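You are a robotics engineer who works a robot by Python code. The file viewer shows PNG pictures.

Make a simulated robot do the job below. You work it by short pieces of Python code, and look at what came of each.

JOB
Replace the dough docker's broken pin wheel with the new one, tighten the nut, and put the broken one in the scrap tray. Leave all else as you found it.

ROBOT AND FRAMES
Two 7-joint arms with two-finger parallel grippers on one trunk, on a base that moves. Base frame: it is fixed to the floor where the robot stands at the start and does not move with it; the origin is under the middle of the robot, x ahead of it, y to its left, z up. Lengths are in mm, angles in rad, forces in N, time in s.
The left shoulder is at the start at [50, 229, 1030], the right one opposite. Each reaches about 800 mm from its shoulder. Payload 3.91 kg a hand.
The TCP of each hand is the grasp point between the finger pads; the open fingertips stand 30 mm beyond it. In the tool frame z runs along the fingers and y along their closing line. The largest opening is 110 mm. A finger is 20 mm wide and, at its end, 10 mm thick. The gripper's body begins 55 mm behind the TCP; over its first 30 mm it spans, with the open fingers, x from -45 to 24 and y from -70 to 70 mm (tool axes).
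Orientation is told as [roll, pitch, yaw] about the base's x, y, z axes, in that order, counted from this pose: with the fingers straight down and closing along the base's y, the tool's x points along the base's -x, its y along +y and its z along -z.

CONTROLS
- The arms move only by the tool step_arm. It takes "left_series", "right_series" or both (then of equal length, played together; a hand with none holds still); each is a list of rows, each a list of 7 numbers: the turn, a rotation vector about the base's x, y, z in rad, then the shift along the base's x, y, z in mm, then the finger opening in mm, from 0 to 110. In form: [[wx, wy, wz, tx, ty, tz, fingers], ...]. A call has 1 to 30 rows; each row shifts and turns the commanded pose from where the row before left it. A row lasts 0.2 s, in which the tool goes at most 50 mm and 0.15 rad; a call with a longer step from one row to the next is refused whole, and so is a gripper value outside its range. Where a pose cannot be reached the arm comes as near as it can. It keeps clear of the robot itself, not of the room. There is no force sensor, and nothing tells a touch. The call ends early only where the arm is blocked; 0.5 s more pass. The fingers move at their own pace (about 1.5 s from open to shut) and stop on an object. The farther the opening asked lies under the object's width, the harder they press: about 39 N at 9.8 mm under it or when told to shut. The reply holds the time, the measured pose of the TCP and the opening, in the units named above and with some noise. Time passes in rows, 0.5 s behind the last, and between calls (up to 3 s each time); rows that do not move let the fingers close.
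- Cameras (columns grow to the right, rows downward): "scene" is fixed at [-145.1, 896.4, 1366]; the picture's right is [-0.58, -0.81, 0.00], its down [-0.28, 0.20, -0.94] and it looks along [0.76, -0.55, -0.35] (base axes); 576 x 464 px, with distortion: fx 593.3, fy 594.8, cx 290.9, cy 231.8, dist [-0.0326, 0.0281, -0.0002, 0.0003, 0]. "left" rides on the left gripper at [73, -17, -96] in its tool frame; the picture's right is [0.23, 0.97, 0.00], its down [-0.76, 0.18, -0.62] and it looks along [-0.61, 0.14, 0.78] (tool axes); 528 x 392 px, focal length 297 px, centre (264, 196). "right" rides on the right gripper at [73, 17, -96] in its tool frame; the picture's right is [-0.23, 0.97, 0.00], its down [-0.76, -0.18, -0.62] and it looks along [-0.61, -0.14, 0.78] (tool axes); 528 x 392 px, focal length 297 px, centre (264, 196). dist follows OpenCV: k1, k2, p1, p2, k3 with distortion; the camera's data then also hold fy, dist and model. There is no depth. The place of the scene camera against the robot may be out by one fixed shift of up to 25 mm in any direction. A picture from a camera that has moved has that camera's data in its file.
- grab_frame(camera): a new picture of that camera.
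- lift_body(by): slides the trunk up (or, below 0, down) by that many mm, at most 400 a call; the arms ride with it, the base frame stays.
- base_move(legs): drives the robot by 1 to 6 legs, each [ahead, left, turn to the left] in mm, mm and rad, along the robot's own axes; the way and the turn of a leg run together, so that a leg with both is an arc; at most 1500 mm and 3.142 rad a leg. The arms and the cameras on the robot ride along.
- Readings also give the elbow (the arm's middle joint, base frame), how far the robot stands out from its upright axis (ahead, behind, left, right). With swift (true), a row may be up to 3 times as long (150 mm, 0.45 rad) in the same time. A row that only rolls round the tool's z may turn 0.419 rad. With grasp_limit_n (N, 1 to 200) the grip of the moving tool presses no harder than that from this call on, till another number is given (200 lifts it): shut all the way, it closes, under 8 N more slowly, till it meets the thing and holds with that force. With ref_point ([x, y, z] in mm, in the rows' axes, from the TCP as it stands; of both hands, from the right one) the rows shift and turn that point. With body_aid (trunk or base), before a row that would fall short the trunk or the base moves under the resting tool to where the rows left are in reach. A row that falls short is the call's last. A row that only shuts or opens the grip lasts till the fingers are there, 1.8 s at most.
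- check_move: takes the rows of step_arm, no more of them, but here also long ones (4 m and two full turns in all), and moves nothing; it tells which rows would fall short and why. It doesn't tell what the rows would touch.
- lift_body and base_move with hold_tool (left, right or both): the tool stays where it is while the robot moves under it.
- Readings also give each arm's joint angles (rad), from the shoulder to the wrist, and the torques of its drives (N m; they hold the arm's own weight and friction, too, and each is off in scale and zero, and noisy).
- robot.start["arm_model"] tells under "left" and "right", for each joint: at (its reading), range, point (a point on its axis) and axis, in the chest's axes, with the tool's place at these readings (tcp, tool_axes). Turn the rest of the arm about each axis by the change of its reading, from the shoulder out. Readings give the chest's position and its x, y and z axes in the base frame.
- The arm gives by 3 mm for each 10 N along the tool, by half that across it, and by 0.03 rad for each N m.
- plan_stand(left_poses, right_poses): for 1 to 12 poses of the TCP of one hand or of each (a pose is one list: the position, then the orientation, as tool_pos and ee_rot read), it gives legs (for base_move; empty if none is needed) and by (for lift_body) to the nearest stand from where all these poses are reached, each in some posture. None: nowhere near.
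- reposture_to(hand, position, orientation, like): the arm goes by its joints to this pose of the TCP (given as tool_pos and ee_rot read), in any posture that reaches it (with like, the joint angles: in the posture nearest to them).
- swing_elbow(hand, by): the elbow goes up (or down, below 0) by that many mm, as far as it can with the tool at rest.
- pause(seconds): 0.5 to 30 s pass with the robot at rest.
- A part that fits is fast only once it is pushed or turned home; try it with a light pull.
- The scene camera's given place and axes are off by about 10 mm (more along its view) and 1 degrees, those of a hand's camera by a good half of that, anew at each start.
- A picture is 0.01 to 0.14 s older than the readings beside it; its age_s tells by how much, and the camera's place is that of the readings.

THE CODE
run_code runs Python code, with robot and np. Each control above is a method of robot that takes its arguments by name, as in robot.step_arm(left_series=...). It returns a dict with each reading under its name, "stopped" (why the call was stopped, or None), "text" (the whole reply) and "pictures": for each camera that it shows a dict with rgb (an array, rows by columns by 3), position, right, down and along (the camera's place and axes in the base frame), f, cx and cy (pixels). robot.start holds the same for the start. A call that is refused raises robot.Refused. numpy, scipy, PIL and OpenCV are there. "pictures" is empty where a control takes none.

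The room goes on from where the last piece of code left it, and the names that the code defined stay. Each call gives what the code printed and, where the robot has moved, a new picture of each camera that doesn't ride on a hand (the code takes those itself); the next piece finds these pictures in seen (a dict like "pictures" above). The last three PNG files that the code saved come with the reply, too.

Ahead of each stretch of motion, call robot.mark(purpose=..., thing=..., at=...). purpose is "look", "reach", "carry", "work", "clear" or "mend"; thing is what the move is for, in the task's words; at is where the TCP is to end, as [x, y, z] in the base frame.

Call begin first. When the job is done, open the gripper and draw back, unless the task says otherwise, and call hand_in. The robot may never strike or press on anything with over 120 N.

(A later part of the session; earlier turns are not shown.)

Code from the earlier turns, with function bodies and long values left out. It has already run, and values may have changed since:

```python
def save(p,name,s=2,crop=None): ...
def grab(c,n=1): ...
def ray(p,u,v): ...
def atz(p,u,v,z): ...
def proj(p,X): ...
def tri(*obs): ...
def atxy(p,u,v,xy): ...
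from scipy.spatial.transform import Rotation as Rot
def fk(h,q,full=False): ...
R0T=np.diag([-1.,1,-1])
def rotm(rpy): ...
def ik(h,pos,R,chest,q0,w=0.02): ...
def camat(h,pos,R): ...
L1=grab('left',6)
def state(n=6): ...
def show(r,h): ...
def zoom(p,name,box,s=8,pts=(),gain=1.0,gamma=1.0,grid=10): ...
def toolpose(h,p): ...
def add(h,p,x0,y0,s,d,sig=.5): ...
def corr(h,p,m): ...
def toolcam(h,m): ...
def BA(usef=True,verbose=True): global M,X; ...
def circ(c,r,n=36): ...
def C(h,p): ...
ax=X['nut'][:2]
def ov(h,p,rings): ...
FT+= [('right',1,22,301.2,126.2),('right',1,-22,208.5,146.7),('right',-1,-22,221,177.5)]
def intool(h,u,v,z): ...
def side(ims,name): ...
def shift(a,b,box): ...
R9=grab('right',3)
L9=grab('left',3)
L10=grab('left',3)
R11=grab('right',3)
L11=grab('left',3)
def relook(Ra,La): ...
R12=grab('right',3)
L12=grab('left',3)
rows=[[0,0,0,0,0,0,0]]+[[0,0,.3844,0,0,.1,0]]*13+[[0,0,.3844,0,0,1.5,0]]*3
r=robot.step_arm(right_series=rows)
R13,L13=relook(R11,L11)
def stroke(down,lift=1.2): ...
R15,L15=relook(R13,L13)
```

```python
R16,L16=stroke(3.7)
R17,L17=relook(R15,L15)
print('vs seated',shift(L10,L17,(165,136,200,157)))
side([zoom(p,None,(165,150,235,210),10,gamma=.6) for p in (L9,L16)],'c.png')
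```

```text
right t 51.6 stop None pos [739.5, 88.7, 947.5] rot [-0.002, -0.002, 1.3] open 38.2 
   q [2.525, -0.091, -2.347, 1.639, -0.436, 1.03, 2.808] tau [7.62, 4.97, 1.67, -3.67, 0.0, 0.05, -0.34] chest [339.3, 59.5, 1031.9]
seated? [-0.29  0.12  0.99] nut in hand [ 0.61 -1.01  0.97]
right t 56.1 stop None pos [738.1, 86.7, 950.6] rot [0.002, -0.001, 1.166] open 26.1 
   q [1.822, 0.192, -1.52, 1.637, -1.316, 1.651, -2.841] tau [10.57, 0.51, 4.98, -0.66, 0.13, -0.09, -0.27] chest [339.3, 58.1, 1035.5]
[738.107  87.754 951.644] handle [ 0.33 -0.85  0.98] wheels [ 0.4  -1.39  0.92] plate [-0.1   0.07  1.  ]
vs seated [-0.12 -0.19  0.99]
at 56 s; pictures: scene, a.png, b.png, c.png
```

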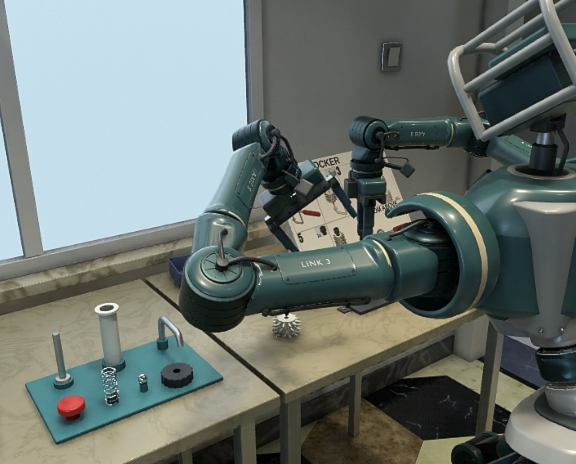

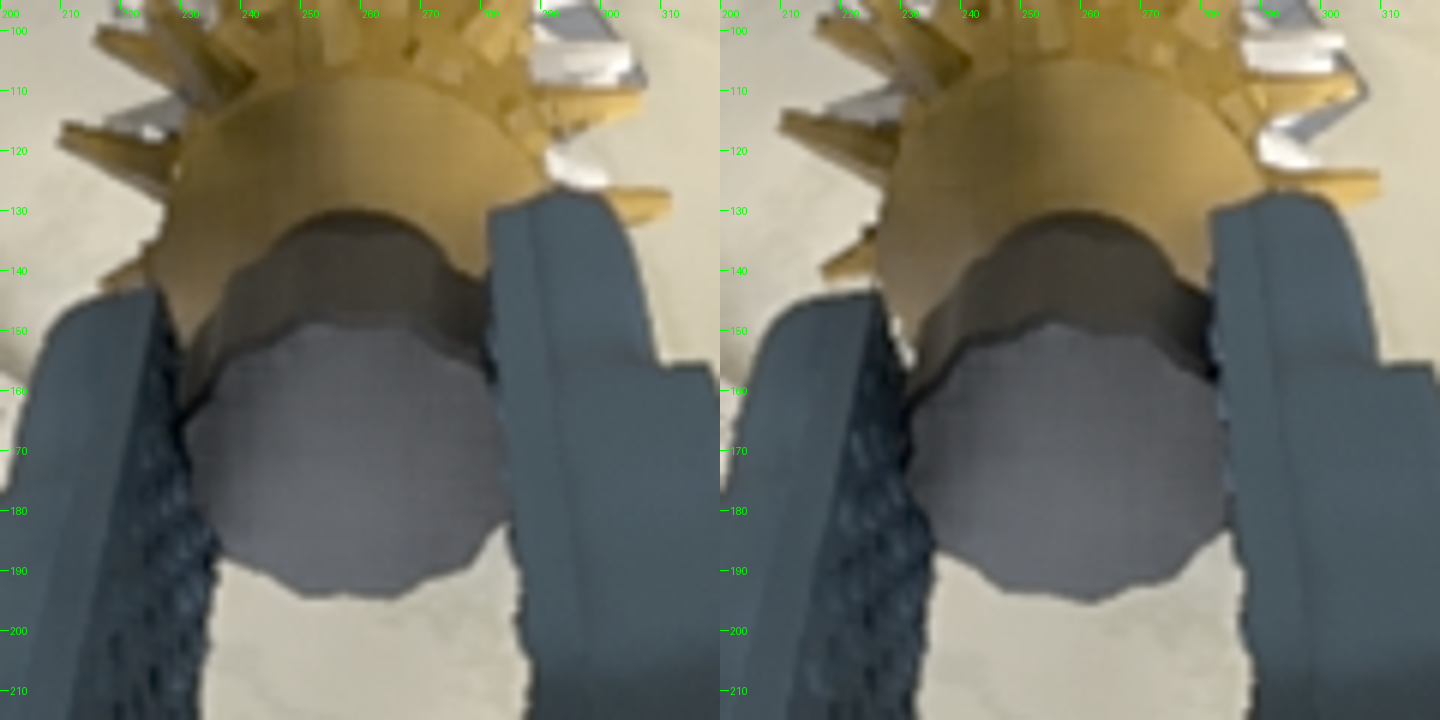

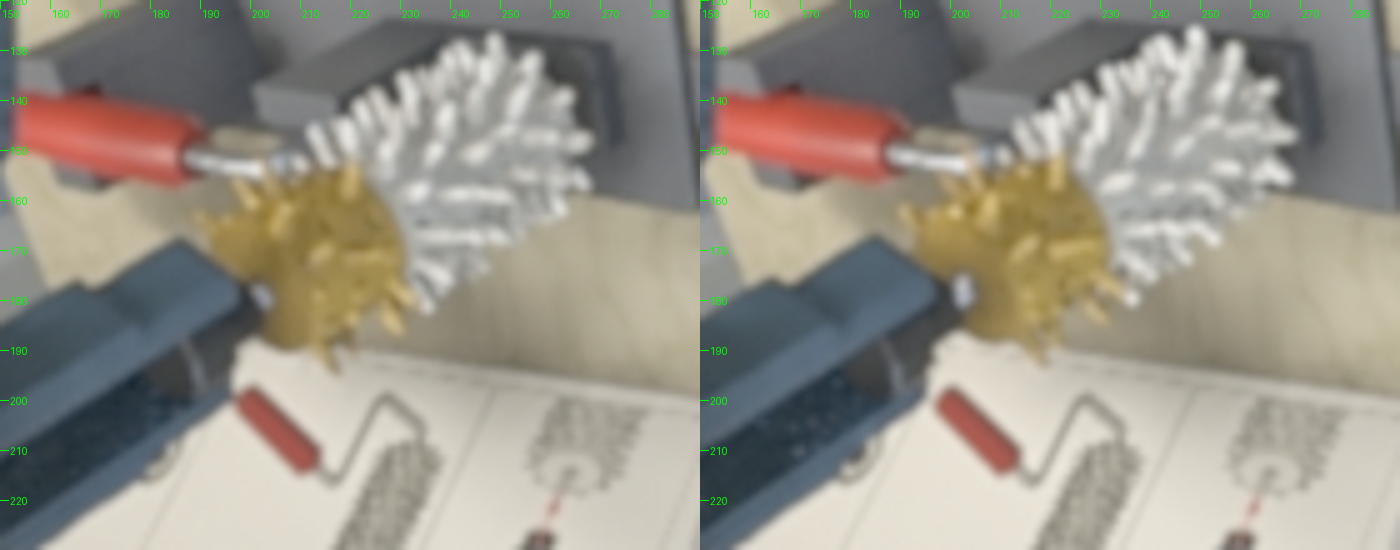

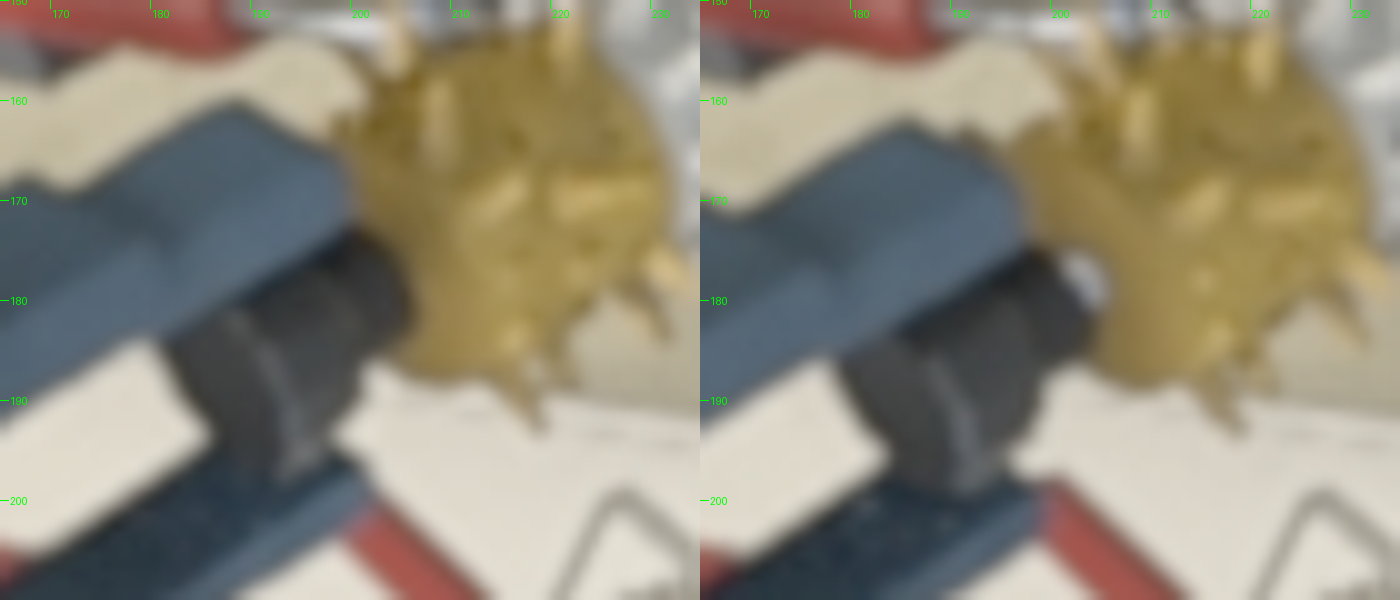

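```python
robot.mark(purpose='carry',thing='nut',at=[739,-110,1000])
r=robot.step_arm(right_series=[[0,0,0,0,0,3,0],[0,0,0,0,0,5,0]]);show(r,'right')
R18,L18=relook(R17,L17)
zoom(L18,'c.png',(160,150,240,215),12,gamma=.6)
```

```text
right t 57.0 stop None pos [738.8, 87.2, 959.1] rot [0.003, -0.001, 1.166] open 26.1 
   q [1.833, 0.188, -1.51, 1.627, -1.304, 1.663, -2.843] tau [10.48, 0.54, 4.92, -0.65, 0.1, -0.04, -0.23] chest [339.3, 58.1, 1035.5]
[738.097  86.893 959.153] handle [ 0.19 -0.1   0.99] wheels [ 0.08 -0.24  0.96] plate [-0.02 -0.01  1.  ]
at 57 s; pictures: scene, a.png, b.png, c.png
```

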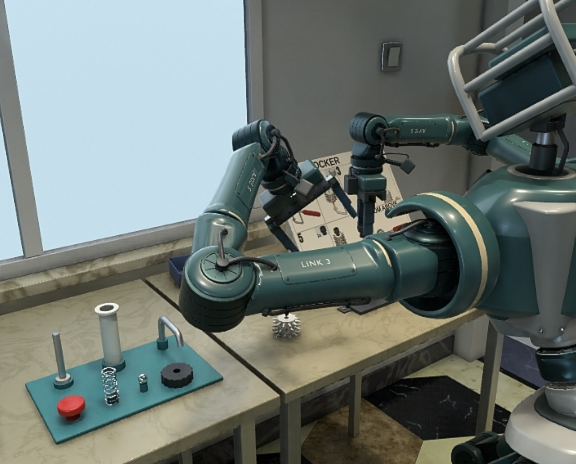

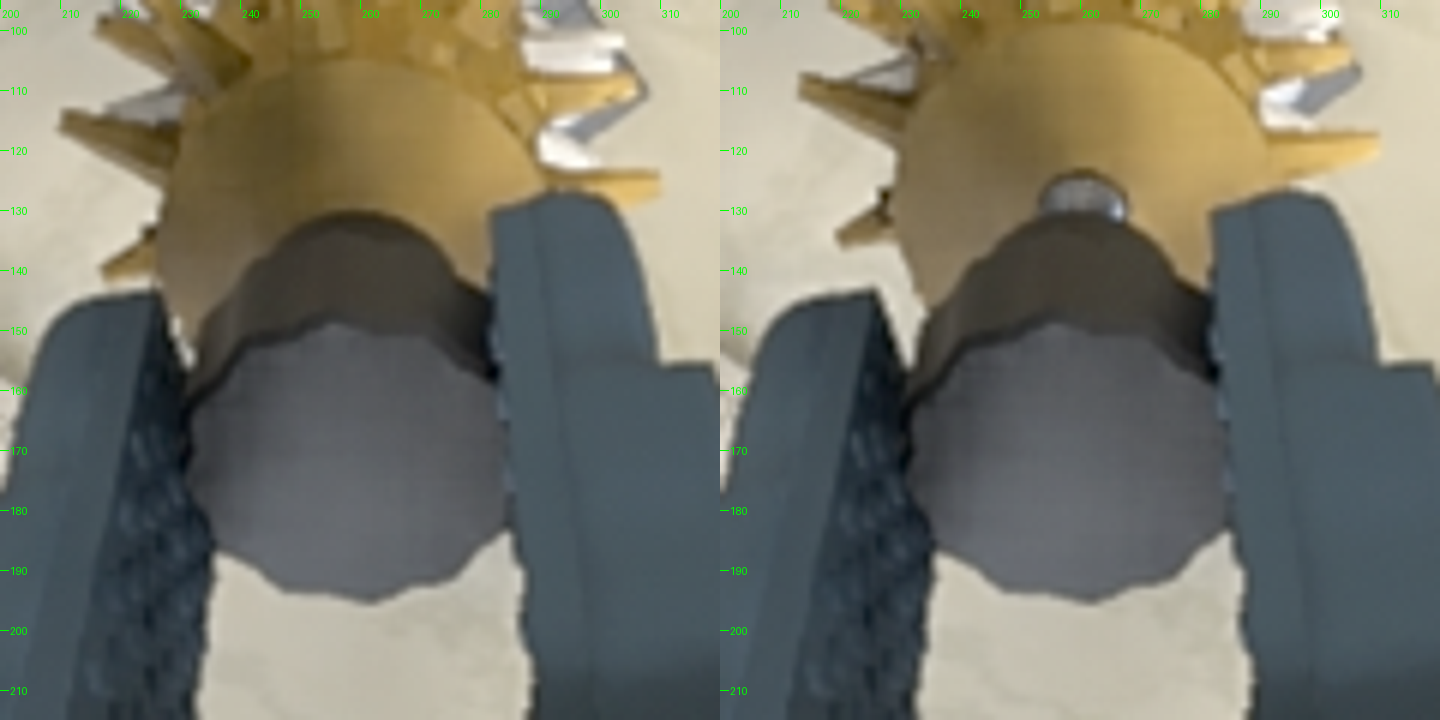

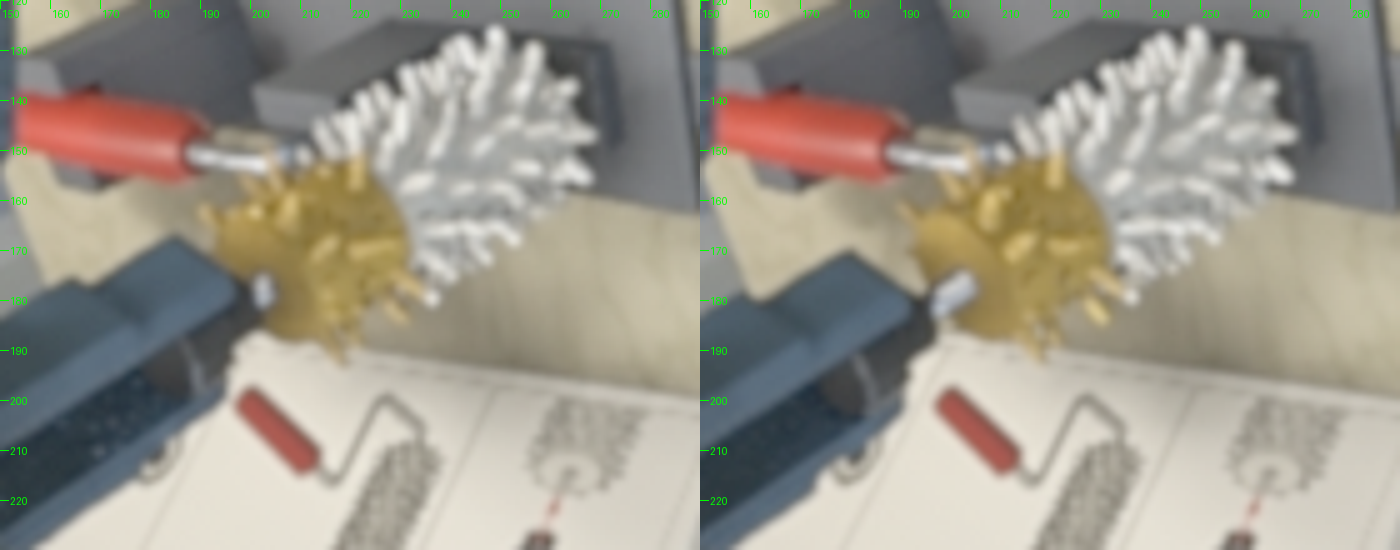

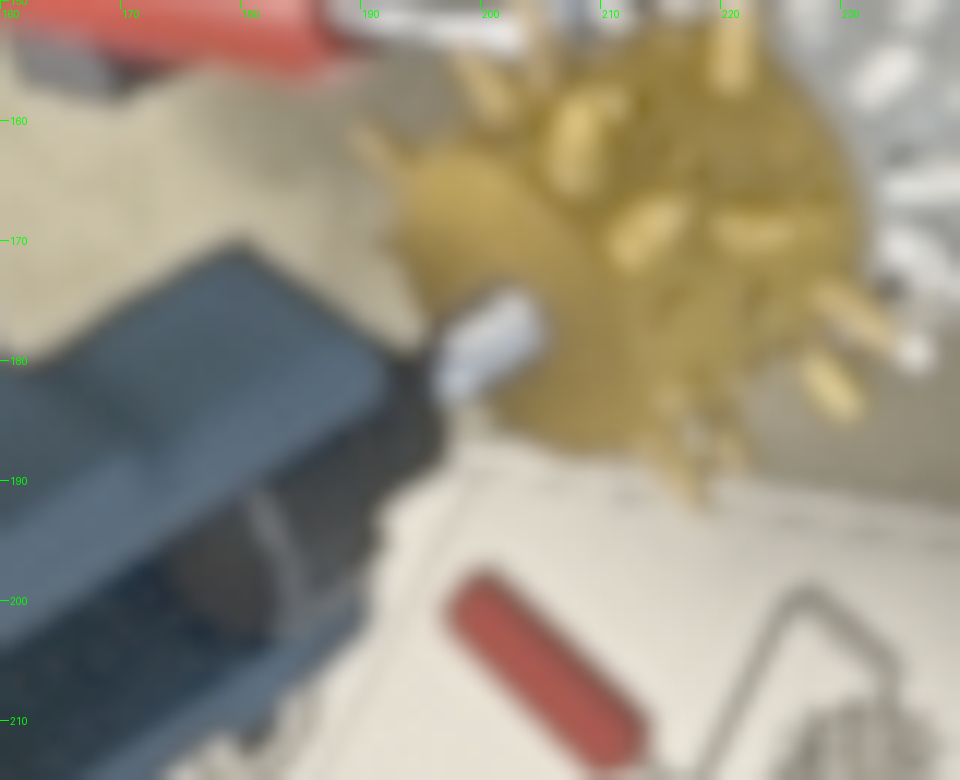

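```python
CMD={'right':[np.array([739.4,87.5,959.0]),rotm([0,0,1.168]),0.],'left':[np.array([634.3,295.7,1020.3]),rotm([-0.62,-0.145,-0.344]),110.]}
RN=[CMD['right'][0].copy(),CMD['right'][1].copy()]
print(toolpose('left',L18)[0],Rot.from_matrix(toolpose('left',L18)[1]@R0T).as_euler('xyz'))
from scipy.interpolate import CubicSpline, PchipInterpolator
from scipy.spatial.transform import Slerp
def path(h,way,n,ease=True,start=None):
    """way: list of (frac,pos,R or None,opening or None); returns n rows and the end command"""
    p0,Rr,o0=start or CMD[h]
    ts=[0];ps=[p0];Rs=[Rr];os_=[o0]
    for t,p,R,o in way:
        ts.append(t);ps.append(np.array(p,float));Rs.append(Rs[-1] if R is None else R);os_.append(os_[-1] if o is None else o)
    s=np.linspace(0,1,n+1)
    if ease: s=0.4*s+0.6*(3*s**2-2*s**3)
    s=np.clip(s,0,1)
    Pp=PchipInterpolator(ts,np.array(ps))(s);RR=Slerp(ts,Rot.from_matrix(Rs))(s);oo=np.interp(s,ts,os_)
    rows=[[*(RR[i+1]*RR[i].inv()).as_rotvec().tolist(),*(Pp[i+1]-Pp[i]).tolist(),float(oo[i+1])] for i in range(n)]
    a=np.array(rows);mr,mt=np.linalg.norm(a[:,:3],axis=1).max(),np.linalg.norm(a[:,3:6],axis=1).max()
    if mr>.15 or mt>50: print('TOO LONG',h,mr,mt)
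    return rows,[ps[-1],Rs[-1],os_[-1]]
def hold(h,n,o=None): return [[0,0,0,0,0,0,CMD[h][2] if o is None else o]]*n
ch=np.array([339,59,1033.])
for pos in [(660,-110,980),(690,-110,980),(640,-100,990)]:
  for rp in [(.8,-.2,.35),(.6,-.15,.35),(.6,0,.6),(.5,-.3,.6)]:
    R=rotm(rp);c=camat('right',pos,R)
    q,e,el=ik('right',np.array(pos,float),R,ch,np.array([1.8,0.6,-1.5,2,-1.1,1.6,-2.5]))
    print(pos,rp,proj(c,[[739.5,88,915],[739.5,88,867]]).round().tolist(),c['position'].round(),q.round(2),round(e),el.round())
save(R18,'a.png')
```

```text
[ 634.148  296.21  1019.416] [-0.619 -0.147 -0.347]
(660, -110, 980) (0.8, -0.2, 0.35) [[329.0, 175.0], [295.0, 158.0]] [ 598. -193. 1043.] [ 1.69  1.32 -1.42  2.2  -0.78  1.21 -2.73] 0 [ 485. -465. 1047.]
(660, -110, 980) (0.6, -0.15, 0.35) [[368.0, 181.0], [335.0, 160.0]] [ 594. -177. 1057.] [ 1.76  1.24 -1.4   2.22 -0.92  1.33 -2.52] 0 [ 507. -456. 1059.]
(660, -110, 980) (0.6, 0, 0.6) [[358.0, 241.0], [327.0, 219.0]] [ 622. -184. 1069.] [ 1.73  1.08 -1.39  2.06 -0.81  1.55 -2.67] 0 [ 550. -434. 1062.]
(660, -110, 980) (0.5, -0.3, 0.6) [[338.0, 202.0], [312.0, 174.0]] [ 597. -190. 1047.] [ 1.75  1.22 -1.36  2.23 -0.96  1.35 -2.76] 0 [ 511. -455. 1059.]
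(690, -110, 980) (0.8, -0.2, 0.35) [[336.0, 150.0], [301.0, 134.0]] [ 628. -193. 1043.] [ 1.65  1.24 -1.4   2.09 -0.79  1.24 -2.76] 0 [ 507. -457. 1046.]
(690, -110, 980) (0.6, -0.15, 0.35) [[378.0, 155.0], [343.0, 136.0]] [ 624. -177. 1057.] [ 1.74  1.17 -1.4   2.11 -0.94  1.35 -2.56] 0 [ 525. -448. 1059.]
(690, -110, 980) (0.6, 0, 0.6) [[369.0, 216.0], [335.0, 196.0]] [ 652. -184. 1069.] [ 1.71  1.02 -1.4   1.94 -0.83  1.58 -2.72] 0 [ 566. -424. 1061.]
(690, -110, 980) (0.5, -0.3, 0.6) [[354.0, 181.0], [325.0, 154.0]] [ 627. -190. 1047.] [ 1.72  1.16 -1.37  2.12 -0.98  1.37 -2.81] 0 [ 529. -446. 1058.]
(640, -100, 990) (0.8, -0.2, 0.35) [[312.0, 189.0], [281.0, 171.0]] [ 578. -183. 1053.] [ 1.72  1.33 -1.4   2.27 -0.76  1.19 -2.66] 0 [ 480. -466. 1050.]
(640, -100, 990) (0.6, -0.15, 0.35) [[349.0, 194.0], [319.0, 173.0]] [ 574. -167. 1067.] [ 1.79  1.24 -1.37  2.28 -0.89  1.32 -2.45] 0 [ 505. -456. 1063.]
(640, -100, 990) (0.6, 0, 0.6) [[339.0, 253.0], [310.0, 231.0]] [ 602. -174. 1079.] [ 1.75  1.08 -1.37  2.12 -0.78  1.53 -2.6 ] 0 [ 548. -435. 1066.]
(640, -100, 990) (0.5, -0.3, 0.6) [[318.0, 209.0], [294.0, 182.0]] [ 577. -180. 1057.] [ 1.78  1.22 -1.34  2.29 -0.93  1.34 -2.69] 0 [ 510. -454. 1063.]
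at 57 s; pictures: a.png
```

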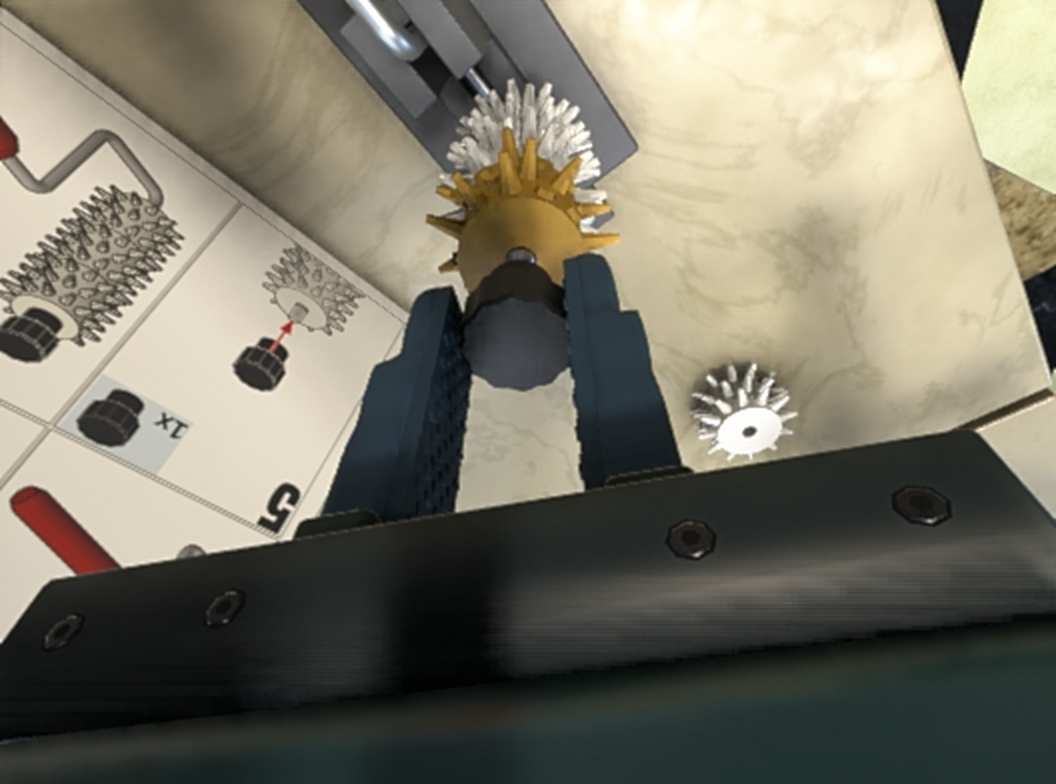

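```python
def run(left=None,right=None,**kw):
    n=max(len(x[0]) for x in (left,right) if x)
    a={}
    for h,x in (('left',left),('right',right)):
        if x: a[h+'_series']=x[0]+[[0,0,0,0,0,0,x[1][2]]]*(n-len(x[0]))
    c=robot.check_move(**a)['text']
    if 'every row is in reach' not in c: print(c); return None
    r=robot.step_arm(**a,**kw)
    for h,x in (('left',left),('right',right)):
        if x:
            CMD[h]=x[1];show(r,h)
    return r
rr=path('right',[(.25,(739.4,87.5,980),None,None),(1,(690,-110,980),rotm((.6,-.15,.35)),None)],15)
ll=path('left',[(.6,(710,170,1000),rotm((-.2,-.05,-.1)),90),(1,(739.5,88,965),rotm((0,0,0)),80)],12)
ll=(hold('left',7)+ll[0],ll[1])
robot.mark(purpose='reach',thing='broken pin wheel',at=[739.5,88,906])
r=run(left=ll,right=rr)
R19=grab('right',4);L19=grab('left',4)
save(R19,'a.png');save(L19,'b.png')
rings=[((*ax,903),18),((*ax,903),4),((*ax,913),4)]
zoom(L19,'c.png',(190,70,330,200),8,ov('left',L19,rings),gamma=.8)
```

```text
left t 61.4 stop None pos [738.5, 86.6, 964.4] rot [0.005, -0.002, -0.008] open 80.2 
   q [1.822, 0.349, -1.477, 1.752, -1.307, 1.707, -1.723] tau [12.72, 0.71, 6.44, -0.73, -0.06, -0.05, -0.06] chest [339.3, 58.0, 1035.2]
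right t 61.4 stop None pos [689.4, -109.2, 983.2] rot [0.6, -0.147, 0.346] open 26.1 
   q [1.628, 1.166, -1.271, 2.119, -0.969, 1.384, -2.522] tau [6.26, -0.81, 4.56, -0.36, 0.46, -0.48, -0.31] chest [339.3, 58.0, 1035.2]
at 61 s; pictures: scene, a.png, b.png, c.png
```

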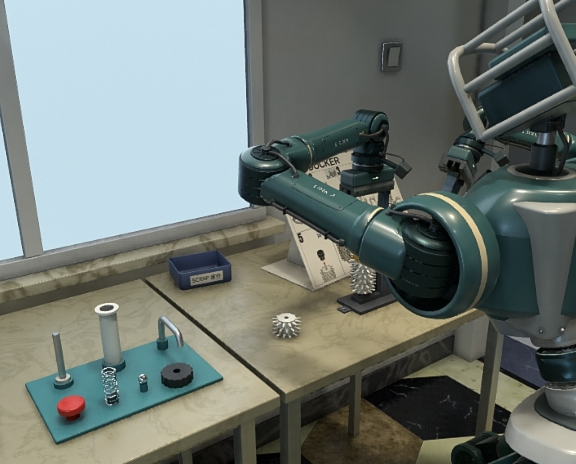

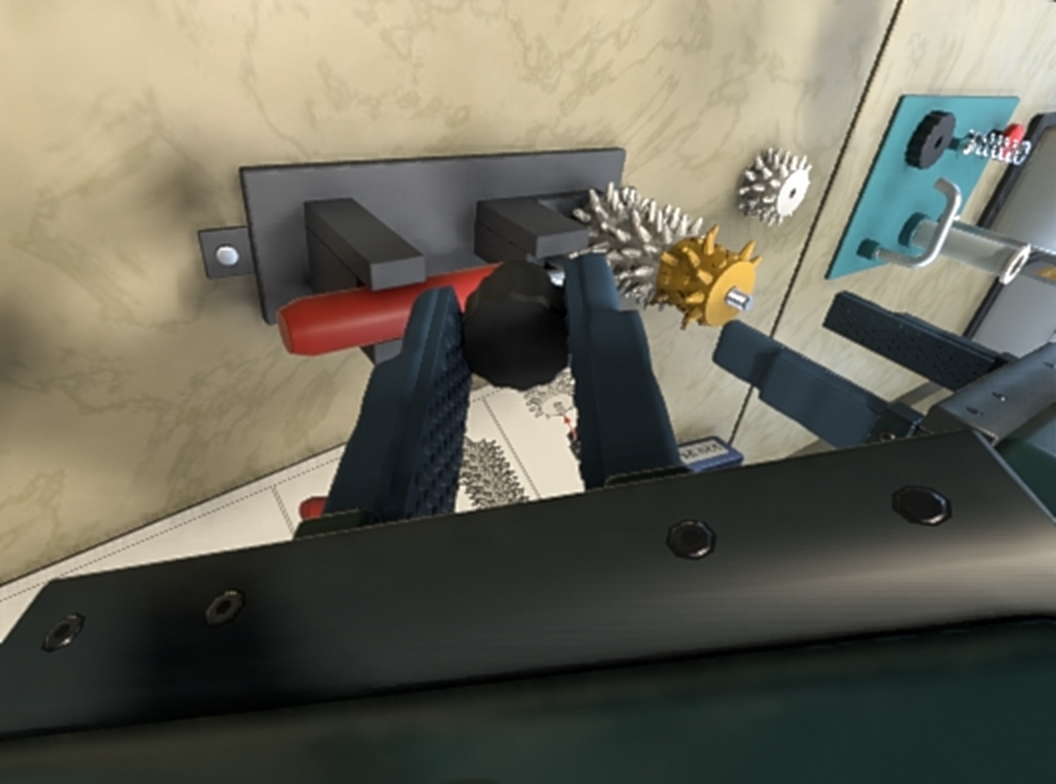

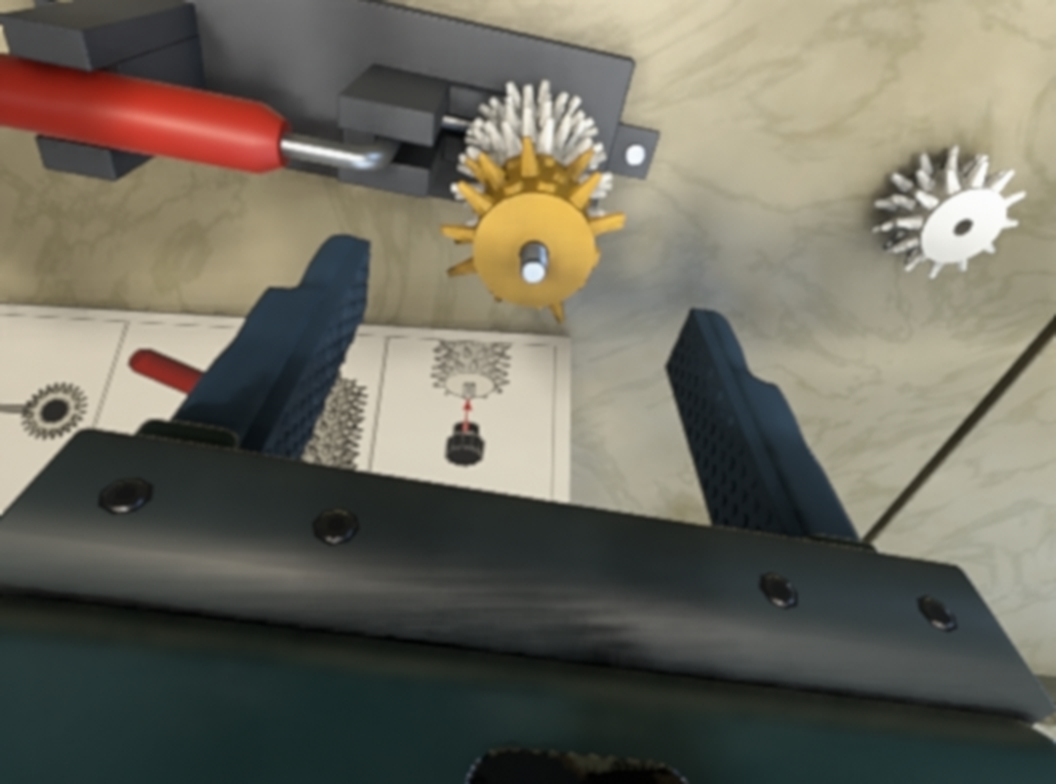

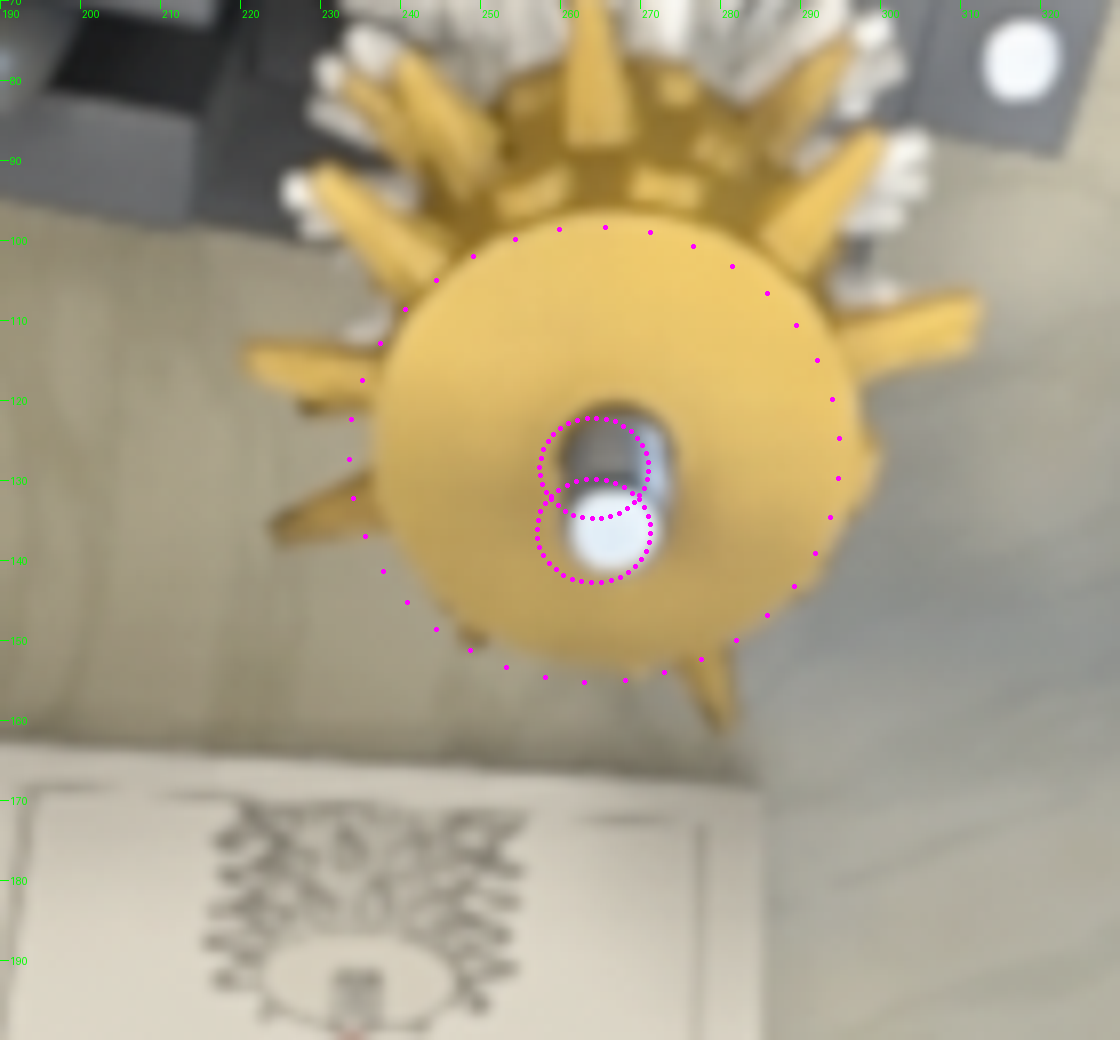

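```python
zoom(R19,'a.png',(290,65,420,175),9,gamma=.8)
zoom(L19,'b.png',(150,15,340,110),7,gamma=.7)
zoom(L19,'c.png',(425,65,525,150),9,ov('left',L19,[(X['wheel'],18),(X['wheel'],4)]))
```

```text
at 61 s; pictures: a.png, b.png, c.png
```

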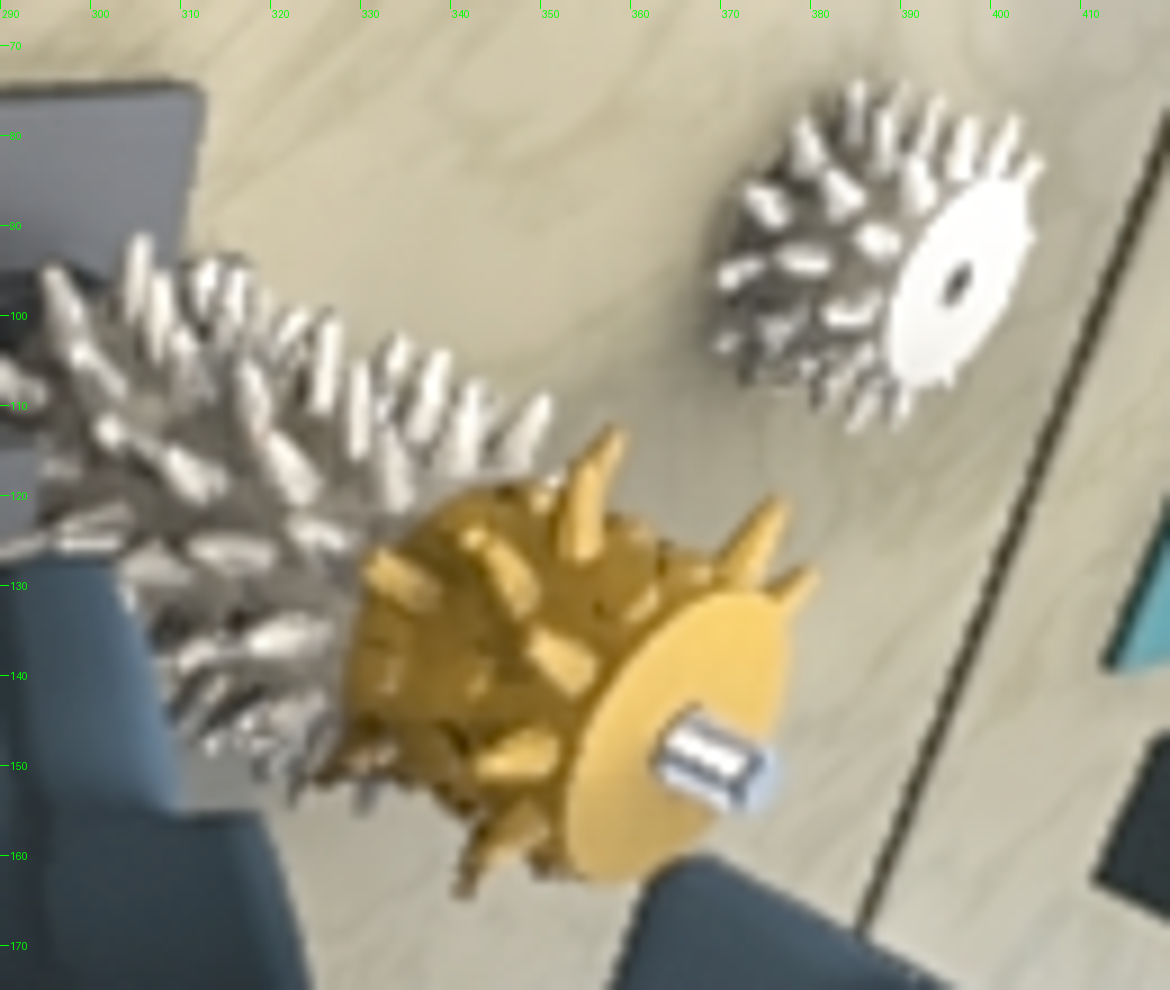

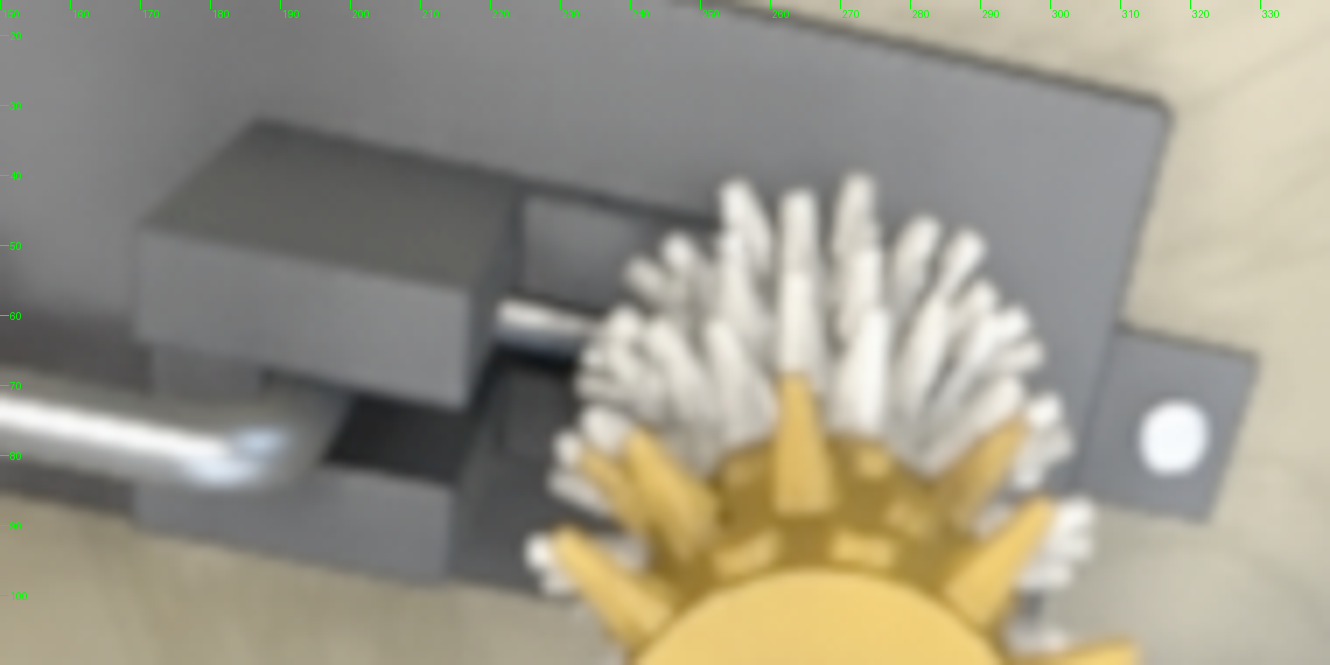

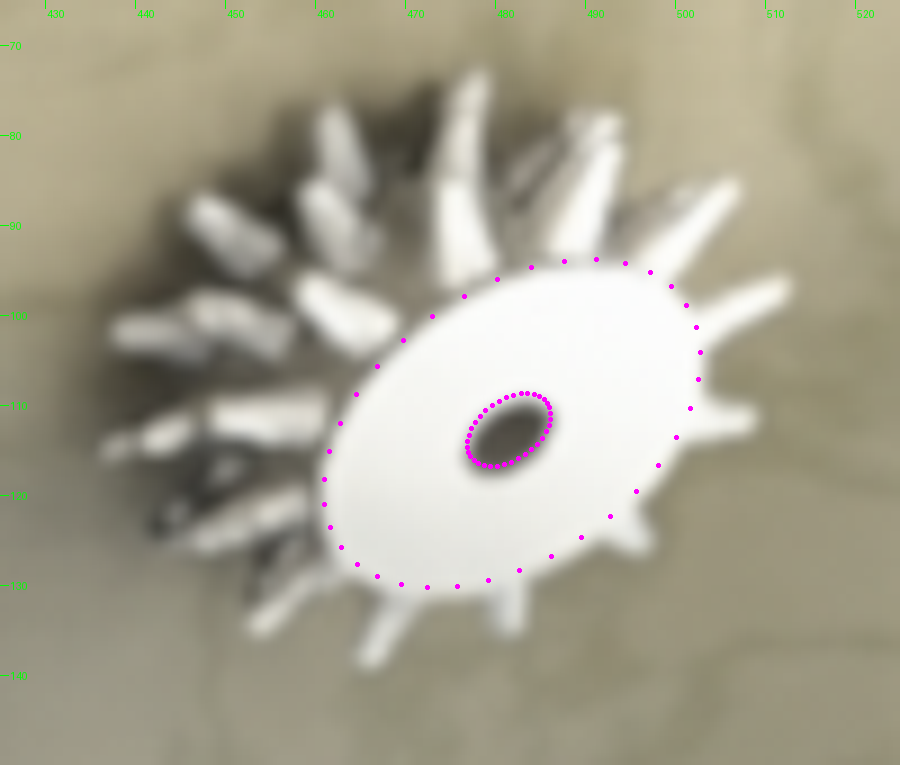

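```python
add('left',L19,150,15,7,dict(nb_mm=(140,226),nb_pm=(473,290),fb_pi=(454,487),fb_p=(448,580),sc_p=(1174,437),pl_mp=(1170,112)),.8)
add('left',L19,425,65,9,dict(wheel=(510,437)),.7)
add('left',L19,190,70,8,dict(tip=(613,528),old=(616,450)),.7)
add('left',L19,0,0,2,dict(card=(570,338)),1)
add('left',L1,0,0,1,dict(pl_mp=(284.5,113)),1)
add('right',R19,290,65,9,dict(wheel=(958,283),tip=(760,785),old=(680,738),pl_mp=(204,92)),.7)
add('right',R19,0,0,2,dict(sc_m=(227,256),np_m=(371,263),np_p=(424,259),pl_mm=(244,169)),1)
FT+=[('left',1,-40,185,120.5),('left',1,40,346.5,154.5),('left',-1,40,333.5,184)]
BA(True)
for k,uv in dict(tip=(266.6,136),old=(267,126.3)).items(): print(k,atz(C('left',L19),*uv,X[k][2]))
print(toolpose('left',L19))
```

```text
rms 0.7729101035283428 {'left': array([ 1.874,  1.468, -6.025, -0.01 ,  0.016,  0.003]), 'right': array([-3.262,  3.891, -1.728, -0.013,  0.014, -0.012])} [ 9.178 29.802] [0.426 0.433 0.739 0.002 0.002 0.002 0.324 0.249 0.627 0.001 0.001 0.001]
card [848.2 136.  766.9] [1.2 0.8 2. ]
fb_m [756.6  14.1 833. ] [0.3 0.4 1.5]
fb_p [755.8  48.6 833.1] [0.3 0.3 1.3]
fb_pi [745.   48.4 833.6] [0.3 0.3 1.3]
fp_m [766.1 -83.3 851.8] [0.4 0.8 1.5]
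fp_p [765.7 -59.7 851.7] [0.5 0.9 1.9]
nb_mm [725.3  13.6 833.4] [0.3 0.3 1.2]
nb_pm [724.9  47.8 832.5] [0.3 0.3 1. ]
np_m [718.9 -84.7 851.8] [0.4 0.5 0.8]
np_p [719.  -61.2 851.8] [0.4 0.4 0.9]
nut [739.7  87.6 928.5] [0.2 0.2 0.7]
old [739.4  89.1 899.9] [0.6 0.5 1. ]
pl_mm [ 704.1 -109.4  767.7] [0.5 0.6 1.2]
pl_mp [700.8 126.1 767.7] [0.6 0.7 1.3]
pl_pp [777.6 127.4 767. ] [0.5 0.5 1.8]
sc_m [ 741.2 -121.5  767.4] [0.7 0.6 1.8]
sc_p [739.  139.5 767.1] [0.4 0.5 1.4]
tip [740.   89.1 911.5] [0.6 0.5 0.9]
wheel [730.1 295.9 794.6] [0.6 0.7 0.8]
[('sc_m', array([0.9, 2. ])), ('nut', array([1.8, 2.3])), ('sc_m', array([-0.3, -2.3]))]
tip [740.065  89.046 911.53 ]
old [739.49   89.137 899.935]
(array([738.921,  87.858, 964.296]), array([[-1.   ,  0.005,  0.001],
       [ 0.005,  1.   ,  0.006],
       [-0.001,  0.006, -1.   ]]))
at 61 s; pictures: none, as the robot has not moved
```

```python
RG=rotm((-.004,0.002,0.006))
r=run(left=path('left',[(1,(740.4,89.4,904),RG,74)],5))
L20=grab('left',3);R20=grab('right',3)
r=robot.step_arm(left_series=[[0,0,0,0,0,0,0]],grasp_limit_n=12);CMD['left'][2]=0;show(r,'left')
L21=grab('left',4);R21=grab('right',4)
side([zoom(p,None,(170,110,350,260),4,gamma=.8) for p in (L20,L21)],'a.png')
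side([zoom(p,None,(290,75,420,195),6,gamma=.8) for p in (R20,R21)],'b.png')
print(toolpose('left',L21)[0])
```

```text
left t 62.9 stop None pos [740.8, 90.2, 904.0] rot [0.001, 0.002, 0.0] open 74.9 
   q [1.73, 0.374, -1.56, 1.808, -1.408, 1.602, -1.71] tau [13.08, 0.47, 6.59, -0.31, -0.03, 0.0, -0.01] chest [339.2, 58.1, 1035.7]
left t 64.8 stop None pos [740.8, 90.1, 904.2] rot [-0.001, 0.002, 0.0] open 54.5 
   q [1.73, 0.374, -1.56, 1.808, -1.41, 1.602, -1.709] tau [13.0, -0.16, 6.58, -0.43, -0.03, -0.01, -0.07] chest [339.3, 58.1, 1035.7]
[741.28   90.005 902.681]
at 65 s; pictures: scene, a.png, b.png
```

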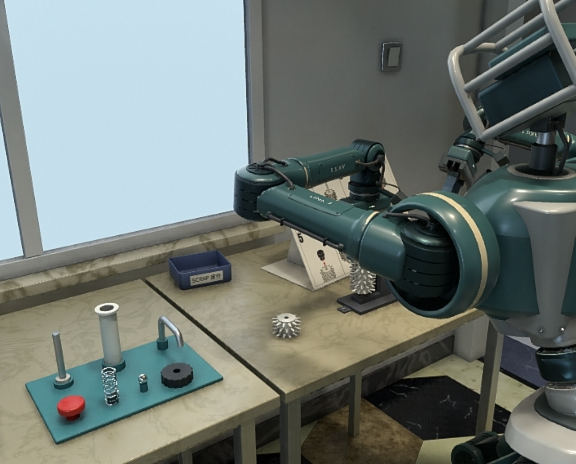

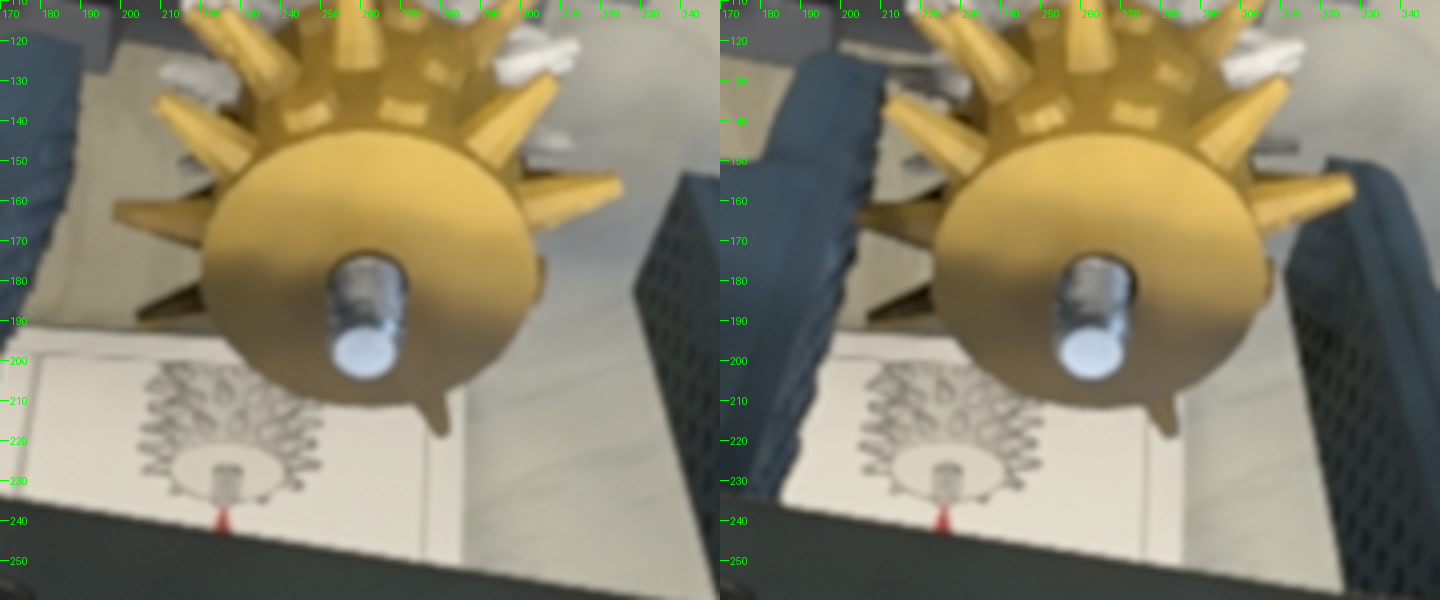

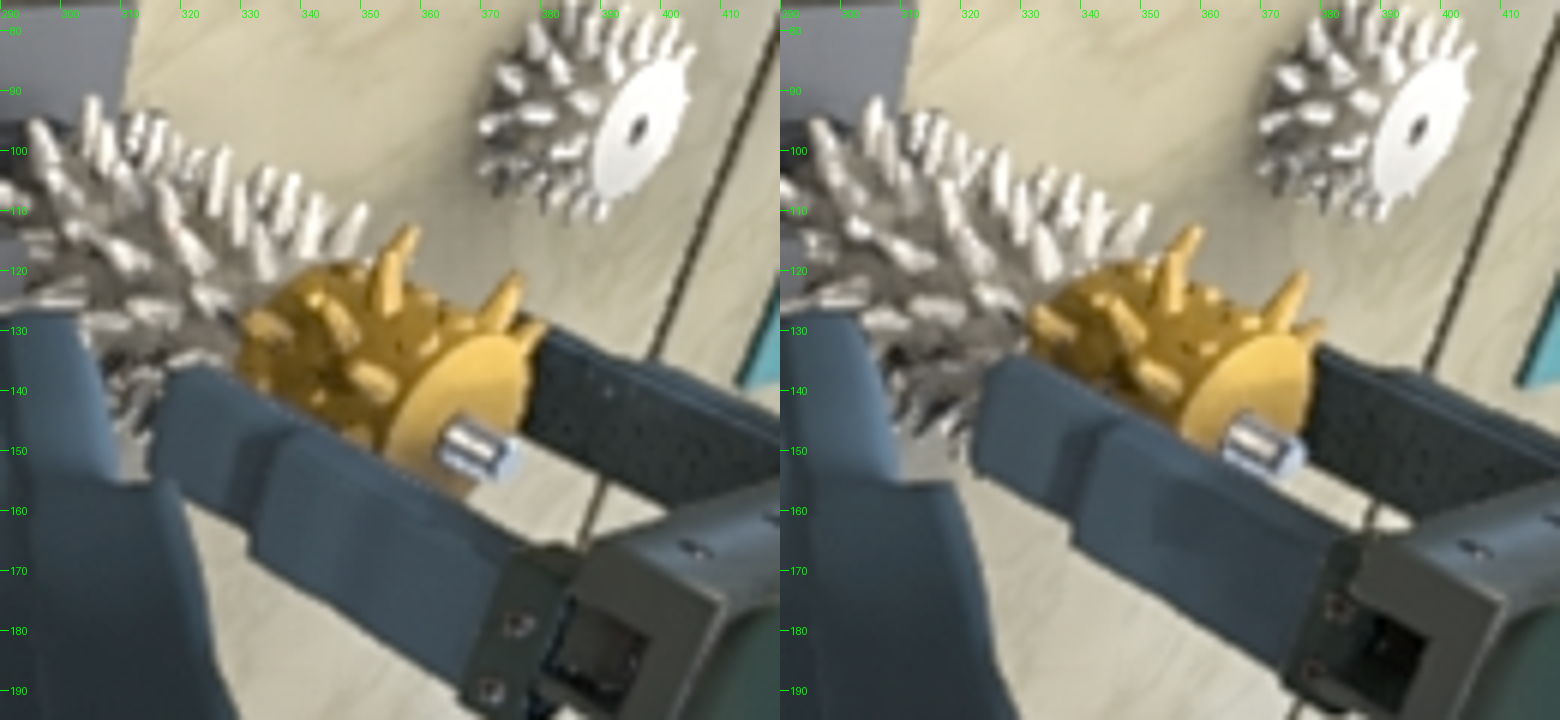

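```python
robot.mark(purpose='carry',thing='broken pin wheel',at=[740,200,797])
p=CMD['left'][0]
r=run(left=path('left',[(.3,p+[0,-.8,2],None,None),(1,p+[0,-.8,14],None,None)],4))
L22=grab('left',4);R22=grab('right',4)
side([zoom(p,None,(170,90,350,240),4,gamma=.8) for p in (L21,L22)],'a.png')
side([zoom(p,None,(290,75,420,195),6,gamma=.8) for p in (R21,R22)],'b.png')
print('handle',shift(R19,R22,(135,140,175,185)),'wheels',shift(R20,R22,(292,90,335,120)))
```

```text
left t 65.9 stop None pos [739.7, 88.3, 916.8] rot [-0.001, 0.002, 0.0] open 54.4 
   q [1.749, 0.37, -1.541, 1.801, -1.386, 1.623, -1.709] tau [13.17, 0.3, 6.66, -0.77, 0.03, 0.03, -0.04] chest [339.3, 58.1, 1035.7]
handle [0.46 0.22 1.  ] wheels [-0.   -0.4   0.95]
at 66 s; pictures: scene, a.png, b.png
```

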